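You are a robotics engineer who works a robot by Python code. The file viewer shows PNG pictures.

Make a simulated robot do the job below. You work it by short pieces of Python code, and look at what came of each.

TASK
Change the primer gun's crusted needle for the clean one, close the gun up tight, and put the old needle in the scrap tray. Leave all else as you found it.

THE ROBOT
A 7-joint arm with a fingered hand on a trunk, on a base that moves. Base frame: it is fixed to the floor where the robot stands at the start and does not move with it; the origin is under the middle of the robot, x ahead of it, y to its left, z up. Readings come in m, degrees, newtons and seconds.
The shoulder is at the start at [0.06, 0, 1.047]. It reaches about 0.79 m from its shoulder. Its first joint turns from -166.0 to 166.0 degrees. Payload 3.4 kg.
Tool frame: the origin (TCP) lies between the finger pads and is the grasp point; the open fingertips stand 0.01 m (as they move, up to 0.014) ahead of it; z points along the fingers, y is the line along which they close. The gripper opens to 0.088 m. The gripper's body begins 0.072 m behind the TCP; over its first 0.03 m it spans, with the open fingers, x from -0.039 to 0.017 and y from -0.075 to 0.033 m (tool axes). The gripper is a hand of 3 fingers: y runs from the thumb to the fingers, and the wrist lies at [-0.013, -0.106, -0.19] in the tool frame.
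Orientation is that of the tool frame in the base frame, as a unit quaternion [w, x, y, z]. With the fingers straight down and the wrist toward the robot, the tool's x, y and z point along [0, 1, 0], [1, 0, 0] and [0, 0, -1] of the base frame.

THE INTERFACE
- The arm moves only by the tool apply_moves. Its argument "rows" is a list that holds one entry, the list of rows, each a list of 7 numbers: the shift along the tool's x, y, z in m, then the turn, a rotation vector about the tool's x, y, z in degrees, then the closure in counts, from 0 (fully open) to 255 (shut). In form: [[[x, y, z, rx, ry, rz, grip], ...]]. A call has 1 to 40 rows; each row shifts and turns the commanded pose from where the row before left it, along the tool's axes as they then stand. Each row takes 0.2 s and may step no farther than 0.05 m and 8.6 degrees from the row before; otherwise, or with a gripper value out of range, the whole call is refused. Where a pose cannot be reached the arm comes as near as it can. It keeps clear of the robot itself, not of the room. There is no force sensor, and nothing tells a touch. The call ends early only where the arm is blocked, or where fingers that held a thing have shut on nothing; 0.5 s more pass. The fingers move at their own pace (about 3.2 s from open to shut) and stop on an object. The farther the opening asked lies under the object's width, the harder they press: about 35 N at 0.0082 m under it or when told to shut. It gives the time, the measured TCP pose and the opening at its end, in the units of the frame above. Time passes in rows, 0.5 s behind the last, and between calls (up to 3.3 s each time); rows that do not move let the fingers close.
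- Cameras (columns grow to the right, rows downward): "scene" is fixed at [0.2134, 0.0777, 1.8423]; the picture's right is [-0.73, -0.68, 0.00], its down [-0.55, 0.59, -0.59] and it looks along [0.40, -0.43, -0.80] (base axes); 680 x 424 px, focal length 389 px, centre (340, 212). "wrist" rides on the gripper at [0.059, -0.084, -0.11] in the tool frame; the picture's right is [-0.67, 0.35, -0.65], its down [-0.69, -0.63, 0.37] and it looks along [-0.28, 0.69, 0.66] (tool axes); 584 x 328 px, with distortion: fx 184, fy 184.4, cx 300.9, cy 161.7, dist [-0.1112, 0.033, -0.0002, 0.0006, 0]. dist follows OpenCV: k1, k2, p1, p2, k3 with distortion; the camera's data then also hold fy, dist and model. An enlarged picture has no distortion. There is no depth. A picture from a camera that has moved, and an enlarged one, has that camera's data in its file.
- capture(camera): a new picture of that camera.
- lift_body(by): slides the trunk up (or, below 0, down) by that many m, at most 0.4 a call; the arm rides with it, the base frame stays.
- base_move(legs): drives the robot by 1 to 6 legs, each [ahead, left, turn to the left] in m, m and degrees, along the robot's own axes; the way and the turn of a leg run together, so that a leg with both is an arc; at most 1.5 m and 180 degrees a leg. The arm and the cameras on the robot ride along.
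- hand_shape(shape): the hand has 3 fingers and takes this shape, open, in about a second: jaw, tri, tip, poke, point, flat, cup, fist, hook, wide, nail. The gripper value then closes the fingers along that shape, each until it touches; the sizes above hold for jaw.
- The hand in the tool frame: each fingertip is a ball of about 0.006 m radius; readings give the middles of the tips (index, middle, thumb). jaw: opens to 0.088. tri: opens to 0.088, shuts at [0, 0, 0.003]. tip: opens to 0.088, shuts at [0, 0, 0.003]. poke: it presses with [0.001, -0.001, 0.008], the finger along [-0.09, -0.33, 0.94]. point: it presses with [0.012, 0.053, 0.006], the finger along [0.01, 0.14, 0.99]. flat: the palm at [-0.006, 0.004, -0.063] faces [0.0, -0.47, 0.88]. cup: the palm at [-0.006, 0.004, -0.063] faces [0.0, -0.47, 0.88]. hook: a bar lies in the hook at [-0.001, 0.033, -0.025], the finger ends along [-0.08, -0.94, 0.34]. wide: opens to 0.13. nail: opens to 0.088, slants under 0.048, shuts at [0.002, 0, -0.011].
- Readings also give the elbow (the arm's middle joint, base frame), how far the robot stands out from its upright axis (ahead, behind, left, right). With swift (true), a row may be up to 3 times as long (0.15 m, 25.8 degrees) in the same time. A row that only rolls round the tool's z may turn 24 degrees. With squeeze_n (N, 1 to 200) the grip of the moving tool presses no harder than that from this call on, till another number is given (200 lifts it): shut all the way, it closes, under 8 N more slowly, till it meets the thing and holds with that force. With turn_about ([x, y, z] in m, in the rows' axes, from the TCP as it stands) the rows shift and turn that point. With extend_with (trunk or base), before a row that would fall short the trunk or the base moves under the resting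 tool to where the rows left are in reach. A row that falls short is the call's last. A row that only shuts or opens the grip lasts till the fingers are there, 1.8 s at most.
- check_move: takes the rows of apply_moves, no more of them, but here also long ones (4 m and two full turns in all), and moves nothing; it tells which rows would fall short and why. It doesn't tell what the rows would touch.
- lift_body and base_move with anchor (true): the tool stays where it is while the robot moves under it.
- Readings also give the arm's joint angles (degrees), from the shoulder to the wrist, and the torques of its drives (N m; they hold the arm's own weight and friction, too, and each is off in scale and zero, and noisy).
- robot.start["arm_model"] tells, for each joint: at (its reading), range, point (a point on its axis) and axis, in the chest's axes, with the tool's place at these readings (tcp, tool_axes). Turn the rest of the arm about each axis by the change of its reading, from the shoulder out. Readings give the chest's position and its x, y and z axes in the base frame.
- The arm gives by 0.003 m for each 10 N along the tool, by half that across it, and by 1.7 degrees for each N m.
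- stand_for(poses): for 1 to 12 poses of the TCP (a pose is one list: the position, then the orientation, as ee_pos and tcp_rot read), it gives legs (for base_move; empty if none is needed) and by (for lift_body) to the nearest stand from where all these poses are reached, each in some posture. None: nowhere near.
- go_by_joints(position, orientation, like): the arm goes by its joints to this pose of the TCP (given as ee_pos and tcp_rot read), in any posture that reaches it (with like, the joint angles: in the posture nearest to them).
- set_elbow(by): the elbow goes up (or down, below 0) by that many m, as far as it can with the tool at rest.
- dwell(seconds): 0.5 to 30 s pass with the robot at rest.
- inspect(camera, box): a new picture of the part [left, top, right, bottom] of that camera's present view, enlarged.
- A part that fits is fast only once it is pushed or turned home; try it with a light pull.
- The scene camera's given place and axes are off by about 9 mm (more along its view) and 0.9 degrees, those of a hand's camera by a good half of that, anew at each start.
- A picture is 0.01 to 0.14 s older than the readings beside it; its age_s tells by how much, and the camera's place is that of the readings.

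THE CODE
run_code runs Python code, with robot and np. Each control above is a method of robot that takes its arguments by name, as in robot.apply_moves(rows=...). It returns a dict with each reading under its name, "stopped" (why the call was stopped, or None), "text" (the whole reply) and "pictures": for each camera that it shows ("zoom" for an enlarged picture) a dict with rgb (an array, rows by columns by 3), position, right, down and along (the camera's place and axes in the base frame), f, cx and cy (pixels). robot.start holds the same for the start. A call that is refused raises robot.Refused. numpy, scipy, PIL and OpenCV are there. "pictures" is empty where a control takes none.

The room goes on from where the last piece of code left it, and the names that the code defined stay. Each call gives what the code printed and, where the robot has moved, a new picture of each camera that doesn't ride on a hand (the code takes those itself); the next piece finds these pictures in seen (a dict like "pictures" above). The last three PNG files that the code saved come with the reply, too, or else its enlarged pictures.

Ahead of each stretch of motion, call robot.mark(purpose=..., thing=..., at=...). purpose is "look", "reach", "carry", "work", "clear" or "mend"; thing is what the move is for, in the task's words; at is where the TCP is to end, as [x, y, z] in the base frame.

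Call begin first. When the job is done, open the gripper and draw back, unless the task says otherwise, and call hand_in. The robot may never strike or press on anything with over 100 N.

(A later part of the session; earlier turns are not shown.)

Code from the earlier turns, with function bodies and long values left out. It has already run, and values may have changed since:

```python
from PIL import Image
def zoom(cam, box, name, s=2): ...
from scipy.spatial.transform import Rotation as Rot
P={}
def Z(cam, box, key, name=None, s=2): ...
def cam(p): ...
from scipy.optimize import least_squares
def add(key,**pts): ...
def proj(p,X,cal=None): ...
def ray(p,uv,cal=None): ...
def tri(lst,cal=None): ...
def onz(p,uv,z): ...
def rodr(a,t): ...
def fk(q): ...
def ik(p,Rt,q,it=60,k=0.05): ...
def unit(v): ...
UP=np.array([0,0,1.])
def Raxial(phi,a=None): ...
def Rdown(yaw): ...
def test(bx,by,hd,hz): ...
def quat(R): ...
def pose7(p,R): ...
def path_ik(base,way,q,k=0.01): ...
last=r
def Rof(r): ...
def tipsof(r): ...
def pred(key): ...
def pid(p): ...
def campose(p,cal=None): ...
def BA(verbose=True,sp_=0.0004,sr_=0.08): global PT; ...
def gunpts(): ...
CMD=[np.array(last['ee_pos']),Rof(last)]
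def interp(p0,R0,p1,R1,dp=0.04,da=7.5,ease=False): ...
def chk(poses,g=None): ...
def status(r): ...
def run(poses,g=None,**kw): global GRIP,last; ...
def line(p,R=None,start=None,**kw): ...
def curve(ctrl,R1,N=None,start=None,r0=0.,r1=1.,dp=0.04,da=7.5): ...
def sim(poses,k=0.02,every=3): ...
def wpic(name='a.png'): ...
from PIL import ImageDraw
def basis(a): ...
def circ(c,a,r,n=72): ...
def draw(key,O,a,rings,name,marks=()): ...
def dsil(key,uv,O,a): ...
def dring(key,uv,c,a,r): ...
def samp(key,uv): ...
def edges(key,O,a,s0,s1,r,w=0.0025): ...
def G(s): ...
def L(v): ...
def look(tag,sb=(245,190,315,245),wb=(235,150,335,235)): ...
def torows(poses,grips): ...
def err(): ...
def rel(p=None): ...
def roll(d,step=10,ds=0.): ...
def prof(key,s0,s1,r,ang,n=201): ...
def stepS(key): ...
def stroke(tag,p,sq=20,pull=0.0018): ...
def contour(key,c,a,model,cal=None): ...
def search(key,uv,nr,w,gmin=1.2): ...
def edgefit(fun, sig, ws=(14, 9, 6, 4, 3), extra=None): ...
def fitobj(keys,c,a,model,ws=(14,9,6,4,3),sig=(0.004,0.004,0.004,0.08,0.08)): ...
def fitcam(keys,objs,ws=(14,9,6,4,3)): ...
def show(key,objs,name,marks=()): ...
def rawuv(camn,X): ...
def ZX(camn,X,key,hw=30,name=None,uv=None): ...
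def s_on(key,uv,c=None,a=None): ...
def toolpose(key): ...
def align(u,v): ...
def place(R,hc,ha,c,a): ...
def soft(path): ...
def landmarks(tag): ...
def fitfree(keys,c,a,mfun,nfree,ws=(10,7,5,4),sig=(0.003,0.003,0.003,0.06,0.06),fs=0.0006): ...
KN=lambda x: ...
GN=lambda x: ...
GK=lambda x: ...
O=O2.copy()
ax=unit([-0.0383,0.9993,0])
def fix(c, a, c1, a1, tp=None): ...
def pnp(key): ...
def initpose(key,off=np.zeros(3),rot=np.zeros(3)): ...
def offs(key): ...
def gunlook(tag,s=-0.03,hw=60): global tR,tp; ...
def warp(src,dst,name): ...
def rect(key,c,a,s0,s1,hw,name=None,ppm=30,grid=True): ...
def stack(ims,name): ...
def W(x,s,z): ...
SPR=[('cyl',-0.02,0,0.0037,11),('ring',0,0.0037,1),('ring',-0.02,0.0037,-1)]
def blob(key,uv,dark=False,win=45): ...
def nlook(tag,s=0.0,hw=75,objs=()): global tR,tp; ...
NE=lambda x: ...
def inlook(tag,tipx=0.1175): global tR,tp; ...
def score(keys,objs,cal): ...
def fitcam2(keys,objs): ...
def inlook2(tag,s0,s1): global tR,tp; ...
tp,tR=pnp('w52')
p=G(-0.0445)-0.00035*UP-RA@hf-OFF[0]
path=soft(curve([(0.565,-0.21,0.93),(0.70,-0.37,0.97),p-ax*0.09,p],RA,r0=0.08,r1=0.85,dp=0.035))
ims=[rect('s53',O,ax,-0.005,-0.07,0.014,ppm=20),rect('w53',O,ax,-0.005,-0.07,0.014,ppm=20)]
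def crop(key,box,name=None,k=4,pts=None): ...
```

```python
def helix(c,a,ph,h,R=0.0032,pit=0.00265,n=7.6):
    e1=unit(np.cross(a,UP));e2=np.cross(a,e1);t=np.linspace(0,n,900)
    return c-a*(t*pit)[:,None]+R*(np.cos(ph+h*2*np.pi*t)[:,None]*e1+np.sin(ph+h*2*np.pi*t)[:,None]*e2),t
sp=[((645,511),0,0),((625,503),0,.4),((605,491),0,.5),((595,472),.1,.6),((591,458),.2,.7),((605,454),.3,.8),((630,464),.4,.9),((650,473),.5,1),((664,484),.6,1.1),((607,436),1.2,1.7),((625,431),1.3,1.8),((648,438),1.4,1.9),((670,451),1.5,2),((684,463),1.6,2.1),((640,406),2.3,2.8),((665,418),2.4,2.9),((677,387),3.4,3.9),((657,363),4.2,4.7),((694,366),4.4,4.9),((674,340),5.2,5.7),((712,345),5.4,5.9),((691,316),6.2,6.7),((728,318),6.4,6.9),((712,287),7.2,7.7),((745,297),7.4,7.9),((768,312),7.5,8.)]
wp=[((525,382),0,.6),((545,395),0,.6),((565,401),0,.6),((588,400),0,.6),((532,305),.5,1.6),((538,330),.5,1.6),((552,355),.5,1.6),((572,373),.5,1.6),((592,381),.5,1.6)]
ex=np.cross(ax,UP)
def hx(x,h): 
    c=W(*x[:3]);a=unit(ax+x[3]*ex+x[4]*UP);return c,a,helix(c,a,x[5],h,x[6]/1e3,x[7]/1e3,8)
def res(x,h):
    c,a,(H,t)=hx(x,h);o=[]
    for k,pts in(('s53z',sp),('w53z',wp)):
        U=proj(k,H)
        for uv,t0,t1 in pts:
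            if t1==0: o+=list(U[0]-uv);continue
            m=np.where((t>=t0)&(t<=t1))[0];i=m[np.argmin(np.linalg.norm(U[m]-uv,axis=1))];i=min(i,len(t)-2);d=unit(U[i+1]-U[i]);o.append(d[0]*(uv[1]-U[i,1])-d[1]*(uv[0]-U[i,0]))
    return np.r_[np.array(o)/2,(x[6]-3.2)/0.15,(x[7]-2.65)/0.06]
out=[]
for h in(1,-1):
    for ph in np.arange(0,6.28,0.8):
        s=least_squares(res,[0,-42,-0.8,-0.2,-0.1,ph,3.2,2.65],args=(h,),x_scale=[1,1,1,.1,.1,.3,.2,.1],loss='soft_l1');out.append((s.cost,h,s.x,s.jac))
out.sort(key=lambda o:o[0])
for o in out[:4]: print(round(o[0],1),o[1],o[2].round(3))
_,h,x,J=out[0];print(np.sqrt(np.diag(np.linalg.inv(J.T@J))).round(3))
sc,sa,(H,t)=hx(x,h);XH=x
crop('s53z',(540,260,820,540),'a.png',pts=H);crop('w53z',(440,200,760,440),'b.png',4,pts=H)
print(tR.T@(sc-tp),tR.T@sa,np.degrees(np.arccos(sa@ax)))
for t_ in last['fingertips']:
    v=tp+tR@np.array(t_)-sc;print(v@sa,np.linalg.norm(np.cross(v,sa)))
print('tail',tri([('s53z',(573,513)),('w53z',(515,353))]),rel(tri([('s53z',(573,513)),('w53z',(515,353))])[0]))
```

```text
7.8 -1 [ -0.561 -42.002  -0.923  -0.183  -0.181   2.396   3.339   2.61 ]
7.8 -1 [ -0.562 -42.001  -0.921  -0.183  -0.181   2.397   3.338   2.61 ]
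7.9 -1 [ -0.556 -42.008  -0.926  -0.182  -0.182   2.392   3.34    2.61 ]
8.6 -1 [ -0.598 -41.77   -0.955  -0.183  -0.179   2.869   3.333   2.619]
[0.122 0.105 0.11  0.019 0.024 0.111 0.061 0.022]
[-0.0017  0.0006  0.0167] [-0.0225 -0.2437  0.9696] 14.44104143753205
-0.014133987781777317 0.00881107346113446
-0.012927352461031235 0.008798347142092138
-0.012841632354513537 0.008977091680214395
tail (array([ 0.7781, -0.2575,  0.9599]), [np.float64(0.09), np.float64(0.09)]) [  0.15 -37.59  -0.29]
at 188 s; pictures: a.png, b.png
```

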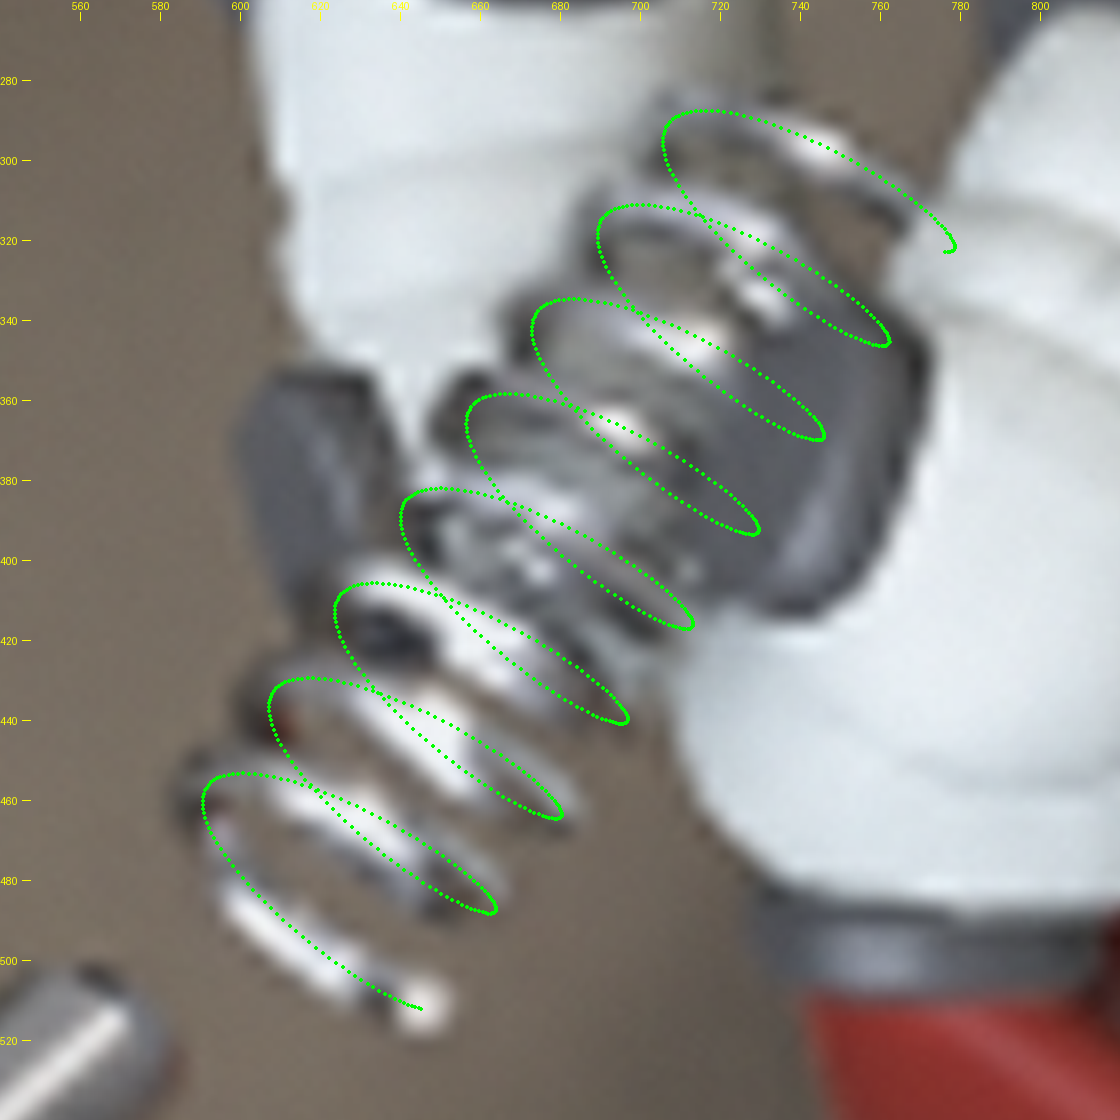

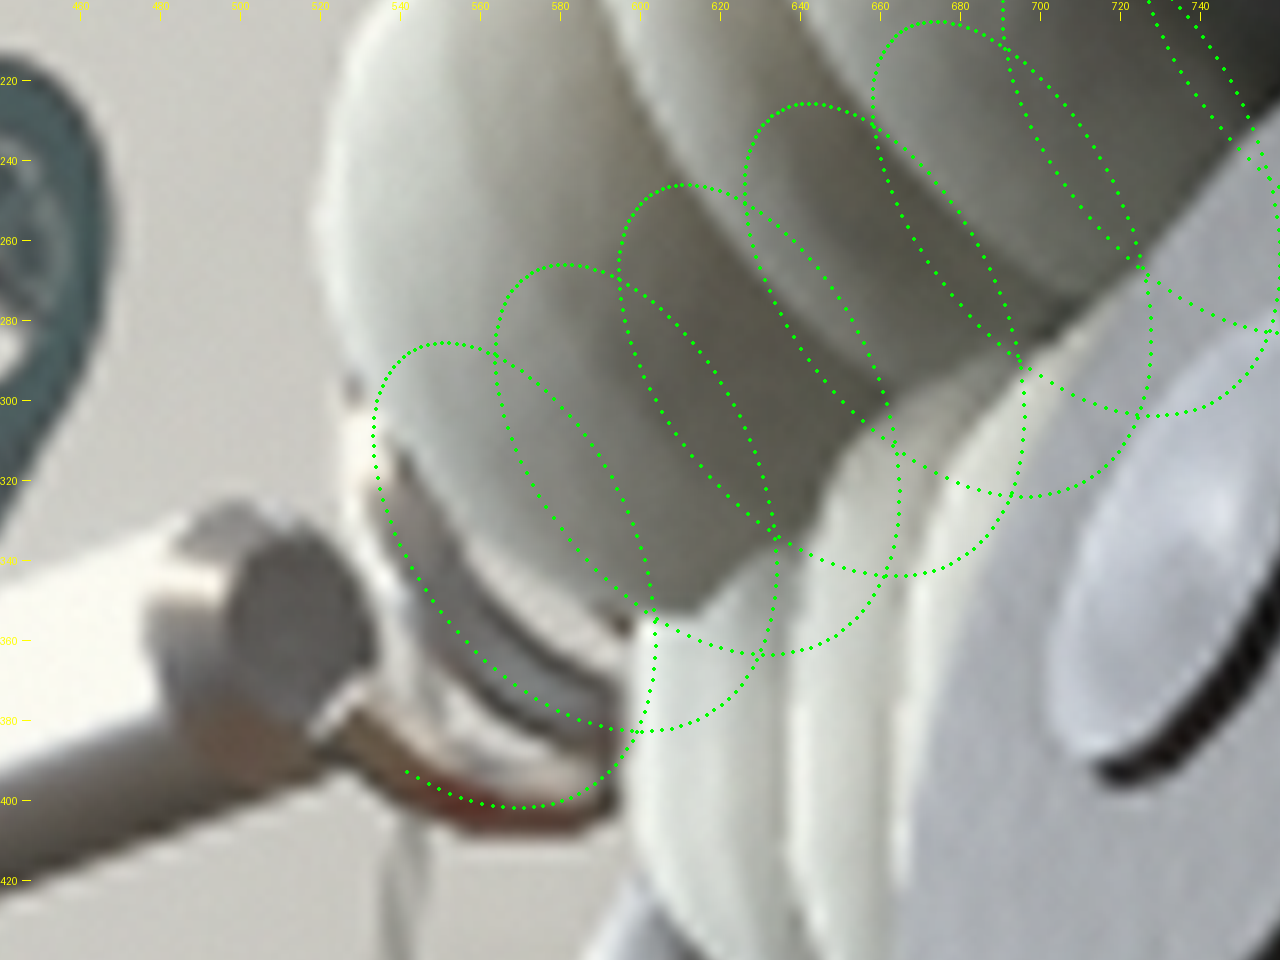

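```python
TAIL=W(0.1,-37.6,-0.35)
p,R=fix(sc,sa,TAIL-ax*0.0025,ax,tp)
p0,R0=CMD;hm=tR.T@(sc-tp);rv=Rot.from_matrix(R0.T@R).as_rotvec()
path=[]
for u in(0.3,0.65,0.9,1):
    Ru=R0@Rot.from_rotvec(rv*u).as_matrix();m=(p0+R0@hm)*(1-u)+(p+R@hm)*u;path.append((m-Ru@hm,Ru))
chk(path);sim(path)
wr=p+R@[-0.013,-0.106,-0.19];print(wr)
assert wr[2]>0.84
robot.mark(purpose='carry',thing='needle spring',at=L(p+ax*0.018))
r=run(path)
gunlook('54',-0.04,56)
ZX('scene',G(-0.05),'s54z',12);ZX('wrist',G(-0.045),'w54z',20)
tp3,tR3=toolpose('w53');Ht=(H-tp3)@tR3;H4=tp+Ht@tR.T
print('pred mouth',rel(tp+tR@hm),tR@tR3.T@sa-ax)
crop('s54z',(520,300,800,580),'a.png',pts=H4);crop('w54z',(400,200,720,440),'c.png',4,pts=H4)
```

```text
every row is in reach
fingertips at the last pose, as now bent (base frame): [[0.77, -0.275, 0.961], [0.784, -0.274, 0.953], [0.773, -0.274, 0.953]]
0 [ 0.777 -0.28   0.959] [ -12.   47.    1.  106.  139.   94. -103.] 0.0 el [ 0.53 -0.51  1.13] wr [ 0.7  -0.46  0.87] cam [ 0.67 -0.39  0.94]
3 [ 0.775 -0.278  0.958] [  -0.   51.   19.  108.  141.   95. -115.] 0.0 el [ 0.55 -0.54  1.12] wr [ 0.68 -0.44  0.85] cam [ 0.66 -0.37  0.93]
[ 0.6771 -0.4394  0.8488]
t 189.4 stop None pos [0.7751, -0.2772, 0.9582] err mm [-0.1  1.   0.4] deg [-0.34 -0.    0.1 ] open 0.0003 
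  q [-12.2, 49.0, 5.8, 107.9, 149.4, 98.6, -108.1] tau [0.29, -10.64, 0.53, -3.55, 0.02, 0.58, 0.04] 
  tips [[0.005, -0.0019, 0.0017], [-0.0102, 0.0041, 0.0041], [-0.0027, -0.0049, 0.0021]] chest [0.2614, -0.552, 0.9761]
  fit inliers 65 / 172 sd [0.0005 0.0005 0.0005 0.0025 0.0025 0.0022]
  poff [ 0.0007 -0.      0.0005  0.0023 -0.0077  0.0015]
[ -4.42 -56.56  -1.33] tool-cmd [-0.9383  1.5863  1.0765]
pred mouth [ -0.05 -40.41   0.64] [-0.0022 -0.0001 -0.0007]
at 189 s; pictures: scene, b.png, a.png, c.png
```

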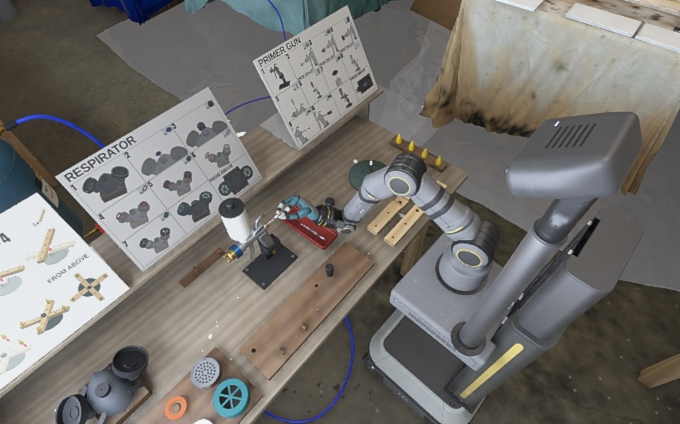

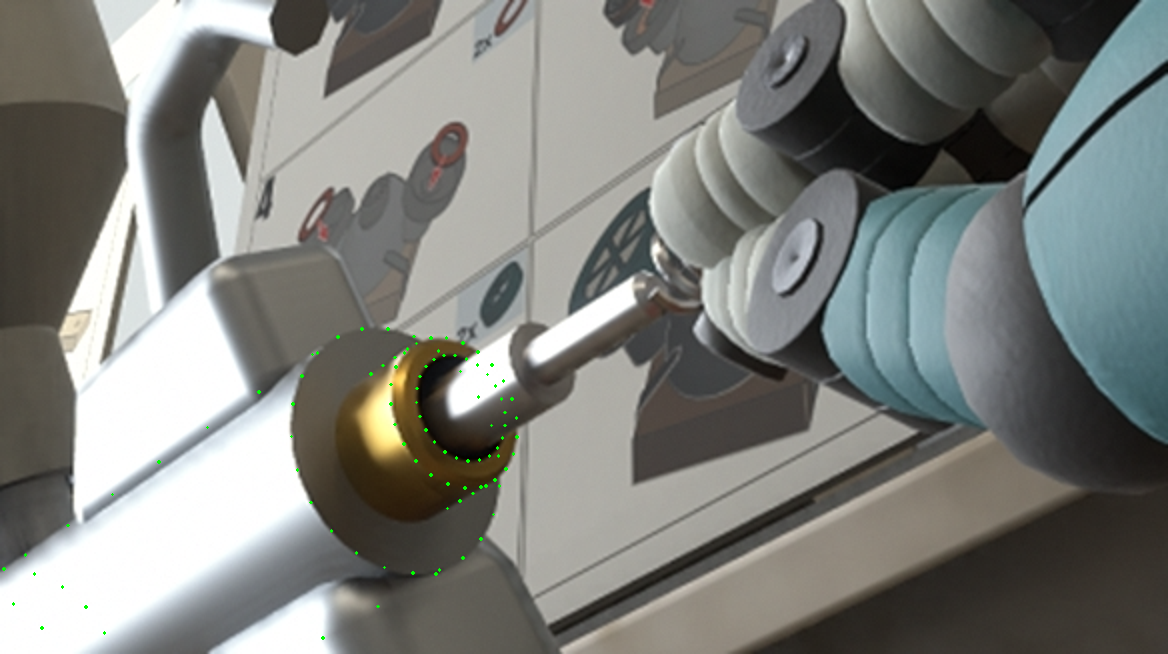

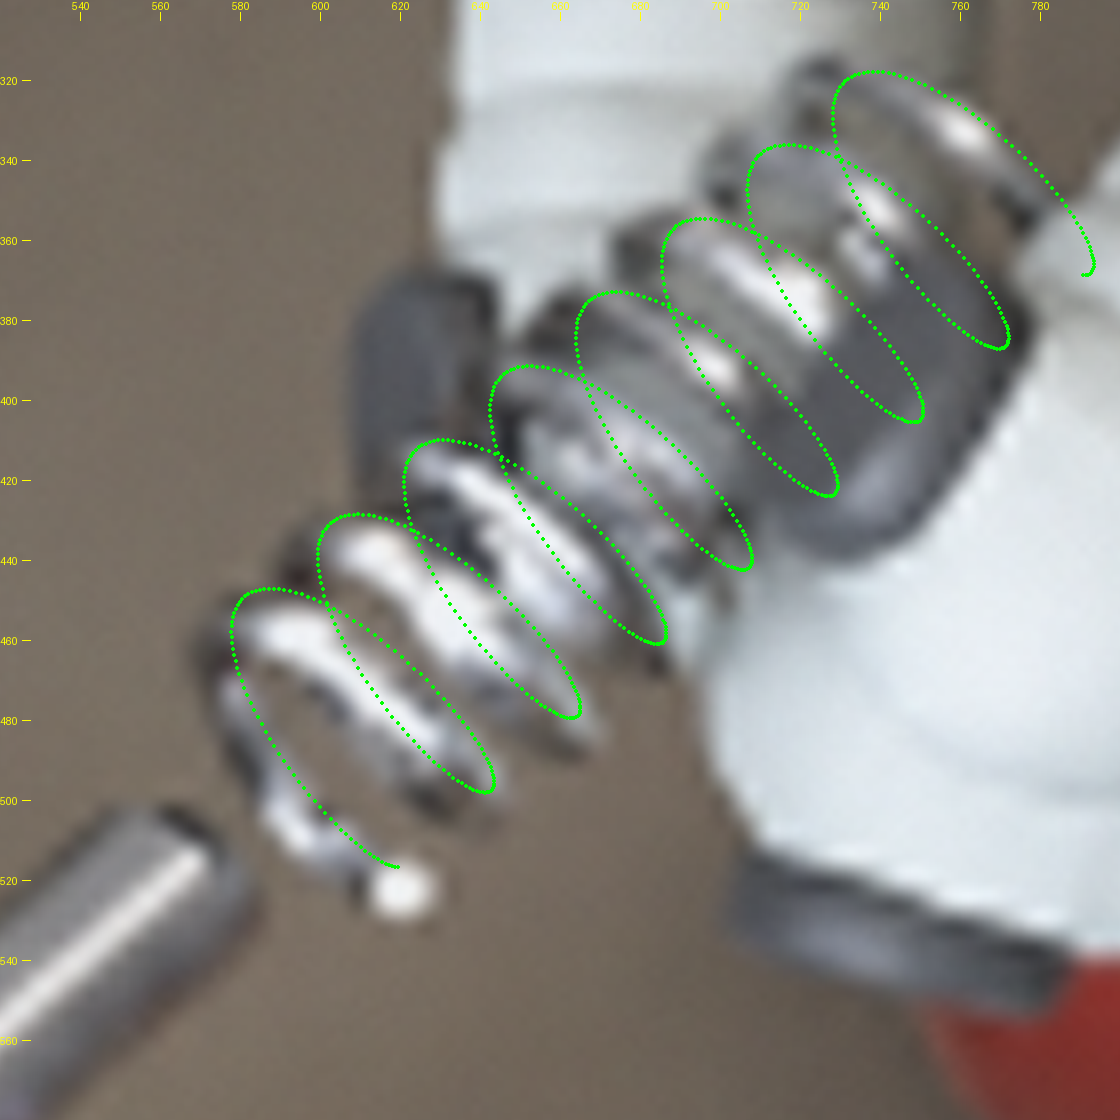

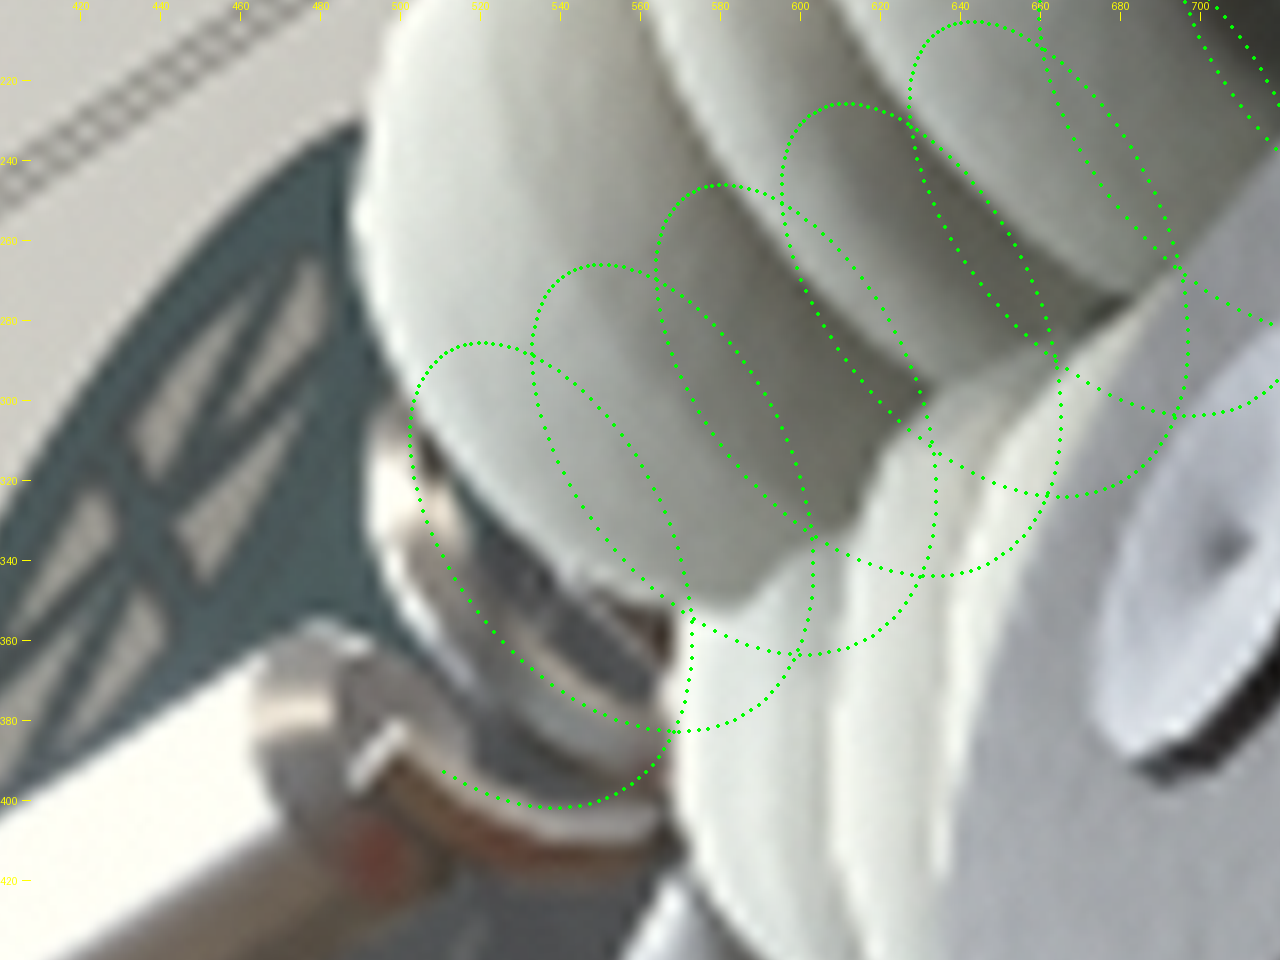

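```python
def fithelix(ks,sp,kw,wp,x0):
    def res(x):
        c,a,(H,t)=hx(x,-1);o=[]
        for k,pts in((ks,sp),(kw,wp)):
            U=proj(k,H)
            for uv,t0,t1 in pts:
                if t1==0: o+=list((U[0]-uv)*0.5);continue
                m=np.where((t>=t0)&(t<=t1))[0];i=m[np.argmin(np.linalg.norm(U[m]-uv,axis=1))];i=min(i,len(t)-2);d=unit(U[i+1]-U[i]);o.append(d[0]*(uv[1]-U[i,1])-d[1]*(uv[0]-U[i,0]))
        return np.r_[np.array(o)/2,(x[6]-3.3)/0.08,(x[7]-2.61)/0.03]
    s=least_squares(res,x0,x_scale=[1,1,1,.1,.1,.3,.2,.1],loss='soft_l1');print(round(s.cost,1),s.x.round(3),np.sqrt(np.diag(np.linalg.inv(s.jac.T@s.jac))).round(3));return s.x
sp=[((620,522),0,0),((596,509),0,.4),((583,492),0,.5),((576,474),.1,.6),((575,461),.2,.7),((593,457),.3,.8),((612,469),.4,.9),((630,483),.5,1),((644,501),.6,1.1),((595,442),1.2,1.7),((613,437),1.3,1.8),((634,450),1.4,1.9),((655,467),1.5,2),((666,485),1.6,2.1),((637,419),2.3,2.8),((657,434),2.4,2.9),((681,413),3.4,3.9),((657,381),4.2,4.7),((697,391),4.4,4.9),((678,362),5.2,5.7),((719,373),5.4,5.9),((699,342),6.2,6.7),((739,351),6.4,6.9),((724,319),7.2,7.7),((761,333),7.4,7.9),((778,352),7.5,8.)]
wp=[((497,388),0,0),((515,405),0,.6),((538,411),0,.6),((560,409),0,.6),((500,310),.5,1.6),((505,338),.5,1.6),((520,365),.5,1.6),((540,383),.5,1.6),((560,391),.5,1.6),((530,330),1.5,2.6),((548,355),1.5,2.6)]
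x=fithelix('s54z',sp,'w54z',wp,[0,-40.3,0.1,-0.03,-0.03,2.6,3.3,2.61])
sc,sa,(H,t)=hx(x,-1)
crop('s54z',(520,300,800,580),'a.png',pts=np.r_[H,[TAIL]]);crop('w54z',(400,240,720,480),'b.png',4,pts=np.r_[H,[TAIL]])
print(tR.T@(sc-tp),tR.T@sa)
stack([rect('s54z',O,ax,-0.015,-0.065,0.009,ppm=26),rect('w54z',O,ax,-0.015,-0.065,0.009,ppm=26)],'c.png')
```

```text
14.7 [ -0.127 -39.81    0.076  -0.027  -0.048   2.716   3.375   2.596] [0.137 0.    0.114 0.018 0.02  0.1   0.059 0.015]
[-0.0021  0.      0.0172] [-0.0422 -0.2909  0.9558]
s54z up = [0.845 0.032 0.534]
w54z up = [-0.216 -0.008  0.976]
at 189 s; pictures: a.png, b.png, c.png
```

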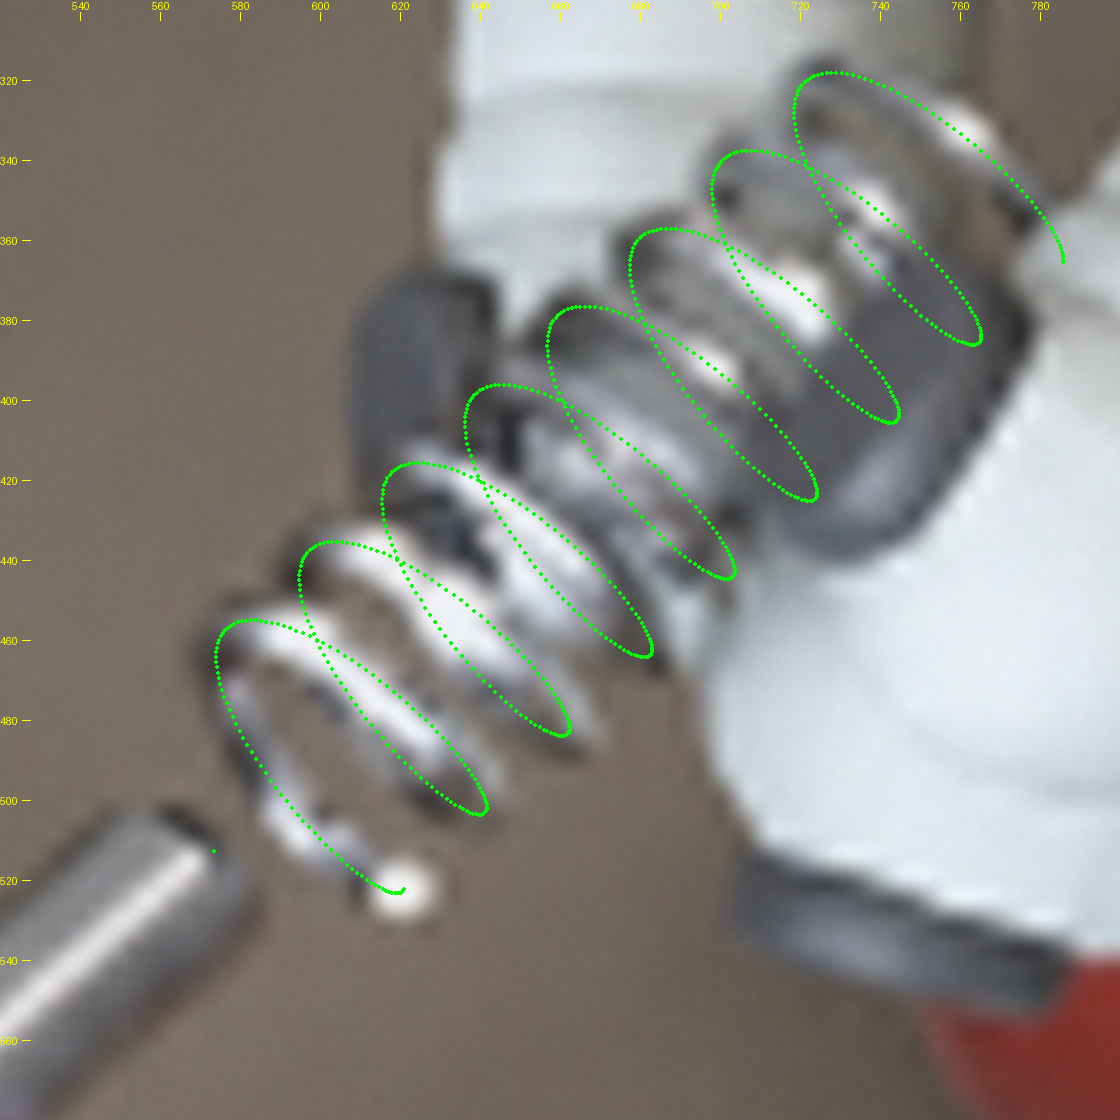

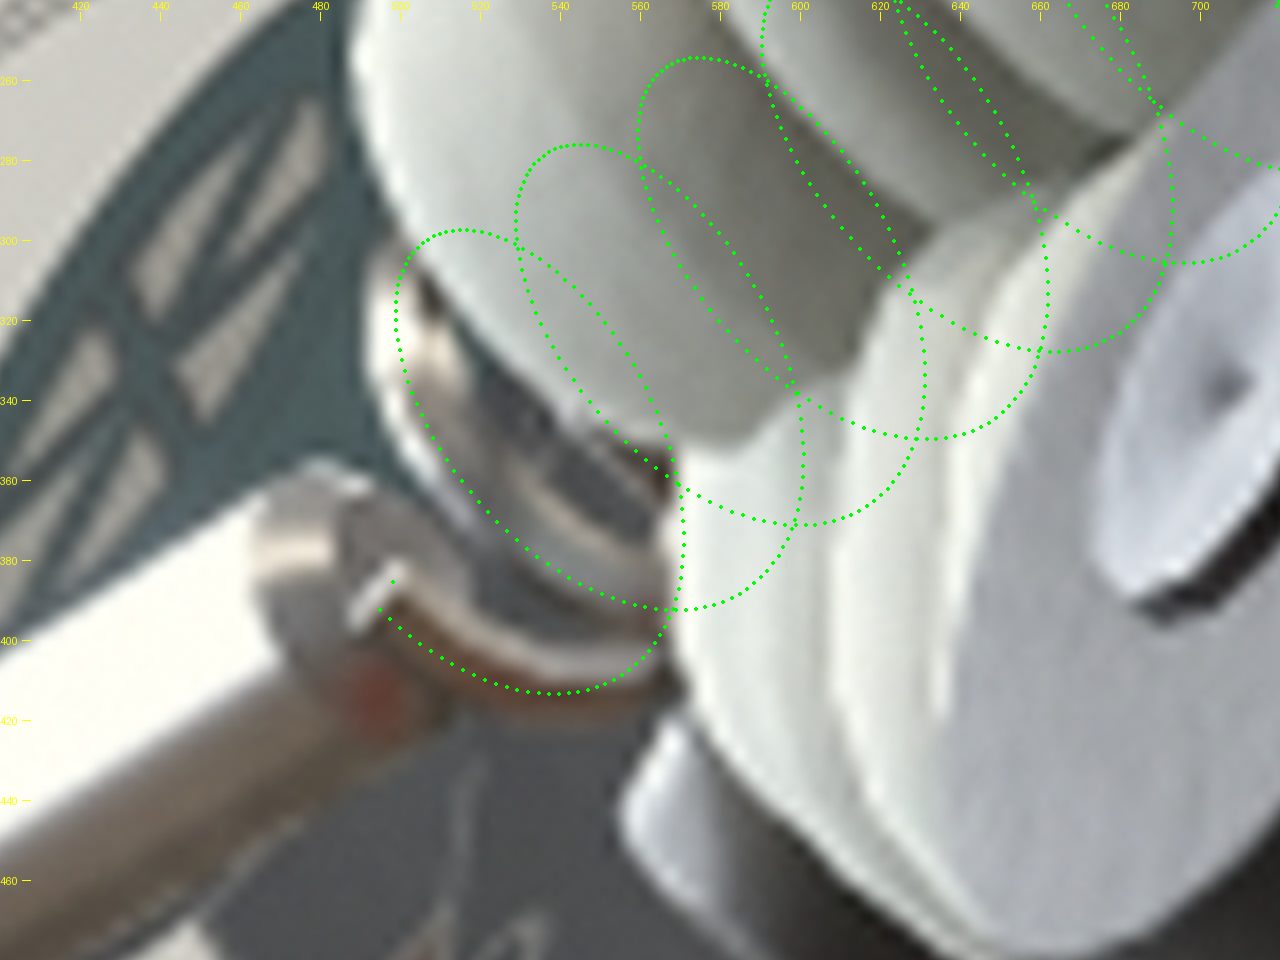

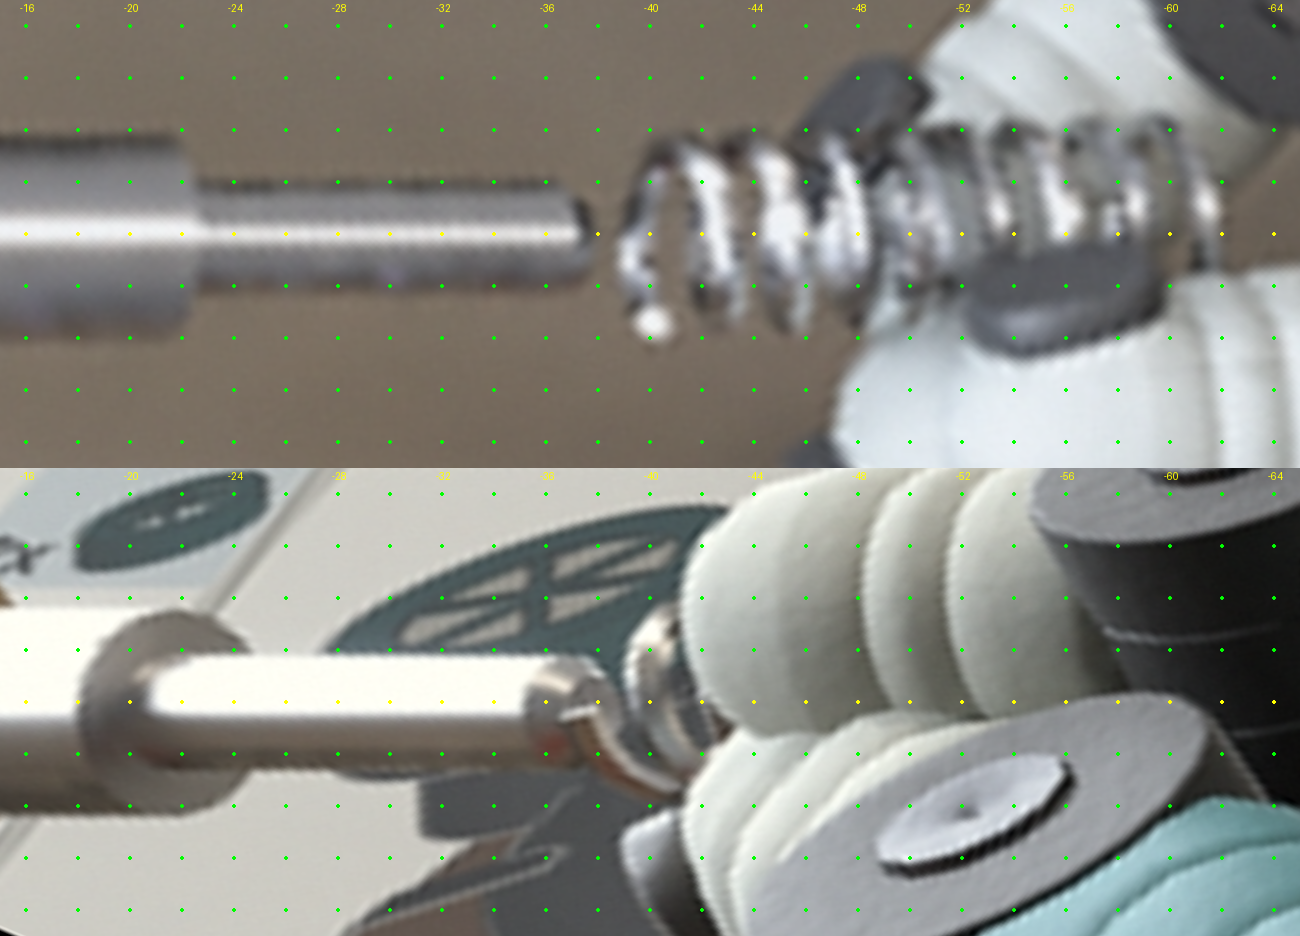

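```python
p,R=fix(sc,sa,TAIL+ax*0.0045+UP*0.0001,unit(sa+ax),tp)
robot.mark(purpose='work',thing='needle spring',at=L(p+ax*0.011))
r=run(line(p,R,dp=0.0023))
gunlook('55',-0.035,56)
ZX('scene',G(-0.045),'s55z',12);ZX('wrist',G(-0.038),'w55z',20)
stack([rect('s55z',O,ax,-0.015,-0.065,0.009,ppm=26),rect('w55z',O,ax,-0.015,-0.065,0.009,ppm=26)],'c.png')
```

```text
t 190.4 stop None pos [0.7744, -0.27, 0.9583] err mm [-0.5  1.4  1.2] deg [-0.3  -0.16  0.01] open 0.0003 
  q [-7.8, 50.8, 12.4, 107.2, 147.7, 97.5, -112.1] tau [0.75, -10.55, 1.27, -3.48, -0.02, 0.58, -0.02] 
  tips [[0.005, -0.0019, 0.0017], [-0.0102, 0.0041, 0.0041], [-0.0027, -0.0049, 0.0021]] chest [0.2619, -0.5526, 0.9791]
  fit inliers 58 / 172 sd [0.0005 0.0005 0.0005 0.0025 0.0025 0.0025]
  poff [ 0.0013 -0.0005  0.0006 -0.0008 -0.0059  0.0022]
[ -4.31 -50.32  -2.56] tool-cmd [-0.8144  1.0255  0.5782]
s55z up = [0.845 0.032 0.534]
w55z up = [-0.237 -0.009  0.972]
at 190 s; pictures: scene, a.png, b.png, c.png
```

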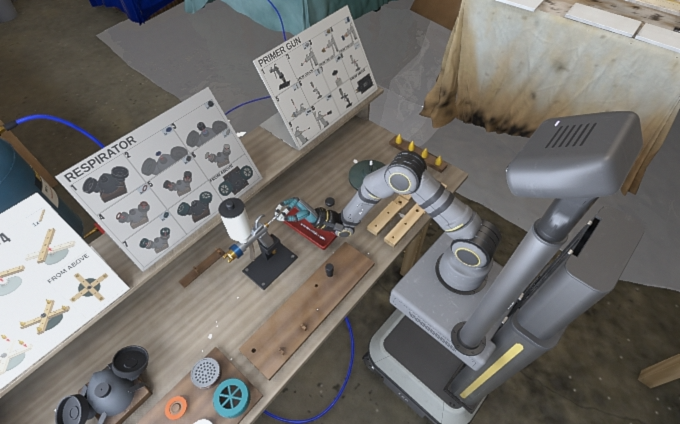

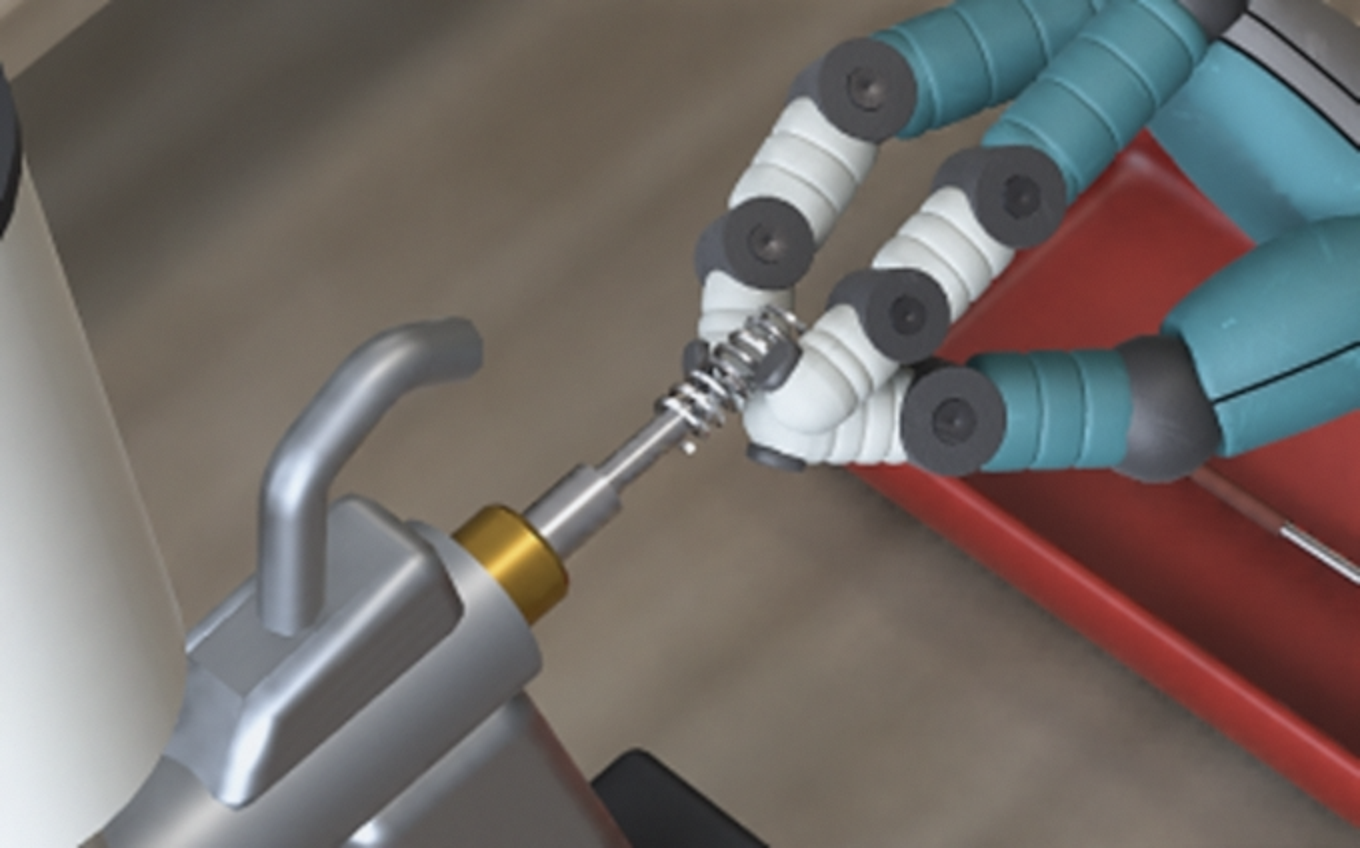

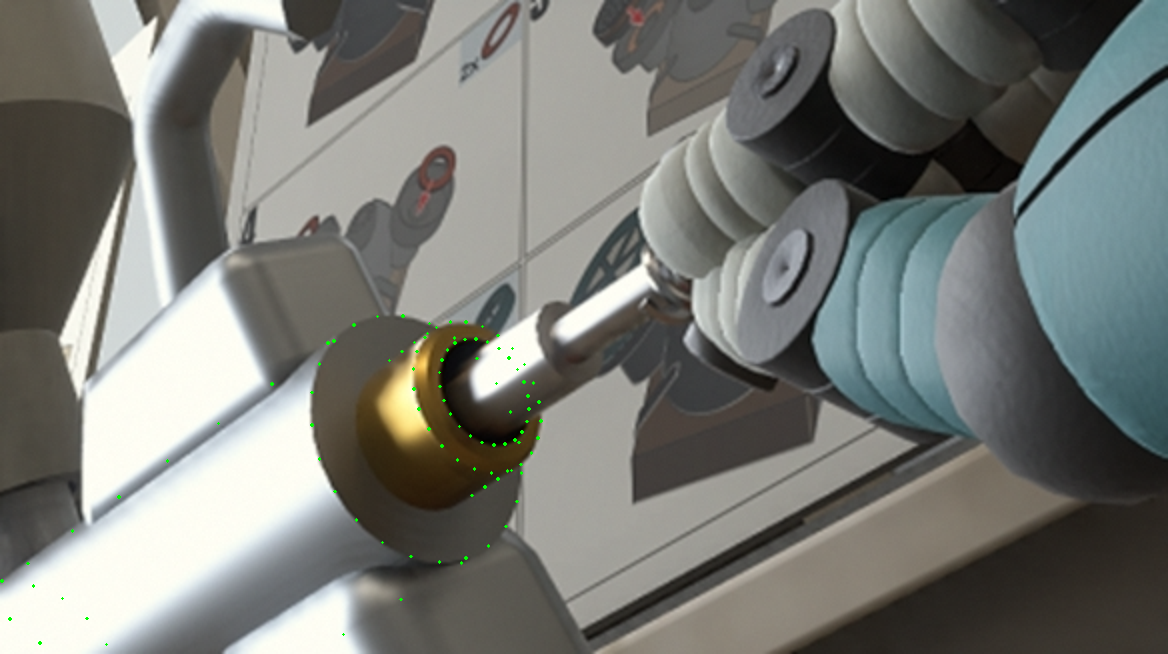

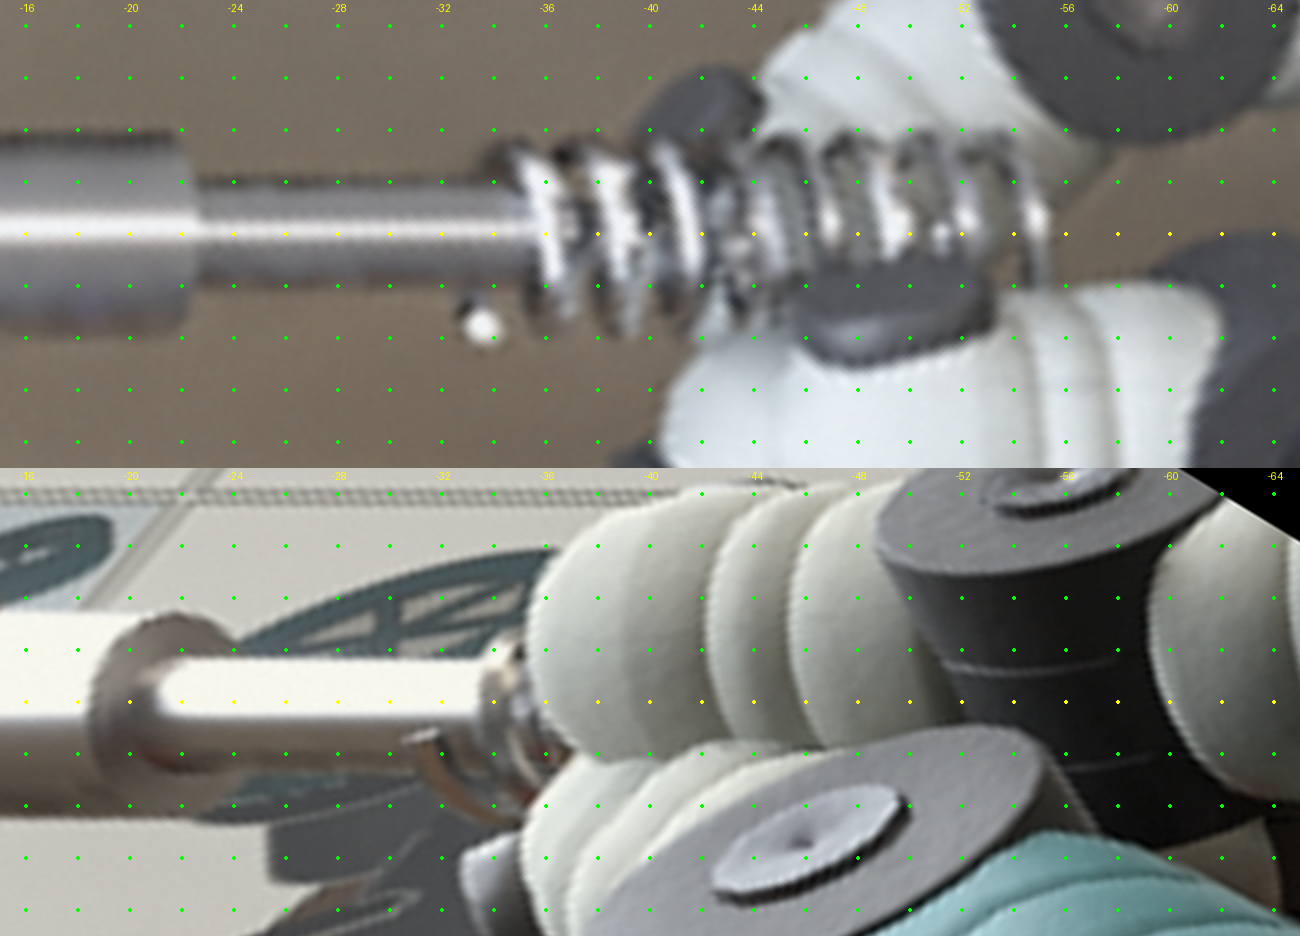

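```python
p=CMD[0]+ax*0.0114+UP*0.0004+ex*0.0001
r=run(soft(line(p,dp=0.003)))
gunlook('56',-0.03,56)
ZX('scene',G(-0.035),'s56z',12);ZX('wrist',G(-0.028),'w56z',20)
stack([rect('s56z',O,ax,-0.005,-0.055,0.008,ppm=26),rect('s21z',O,ax,-0.005,-0.055,0.008,ppm=26),rect('w56z',O,ax,-0.005,-0.055,0.008,ppm=26)],'c.png')
```

```text
t 191.7 stop None pos [0.7738, -0.2591, 0.9567] err mm [-0.8  0.9 -0.8] deg [-0.43  0.05 -0.08] open 0.0003 
  q [-5.7, 51.8, 16.6, 106.3, 146.5, 95.4, -114.7] tau [-0.02, -10.51, 1.66, -3.5, -0.07, 0.57, -0.02] 
  tips [[0.005, -0.0019, 0.0017], [-0.0102, 0.0041, 0.0041], [-0.0027, -0.0049, 0.0021]] chest [0.2619, -0.5527, 0.9786]
  fit inliers 61 / 172 sd [0.0004 0.0004 0.0005 0.0024 0.0025 0.0024]
  poff [-0.0005 -0.0003  0.0003 -0.0004 -0.0064  0.0022]
[ -4.12 -38.77  -2.22] tool-cmd [-0.7255  1.1799  0.5176]
s56z up = [0.845 0.032 0.534]
s21z up = [0.845 0.032 0.534]
w56z up = [-0.239 -0.009  0.971]
at 192 s; pictures: scene, a.png, b.png, c.png
```

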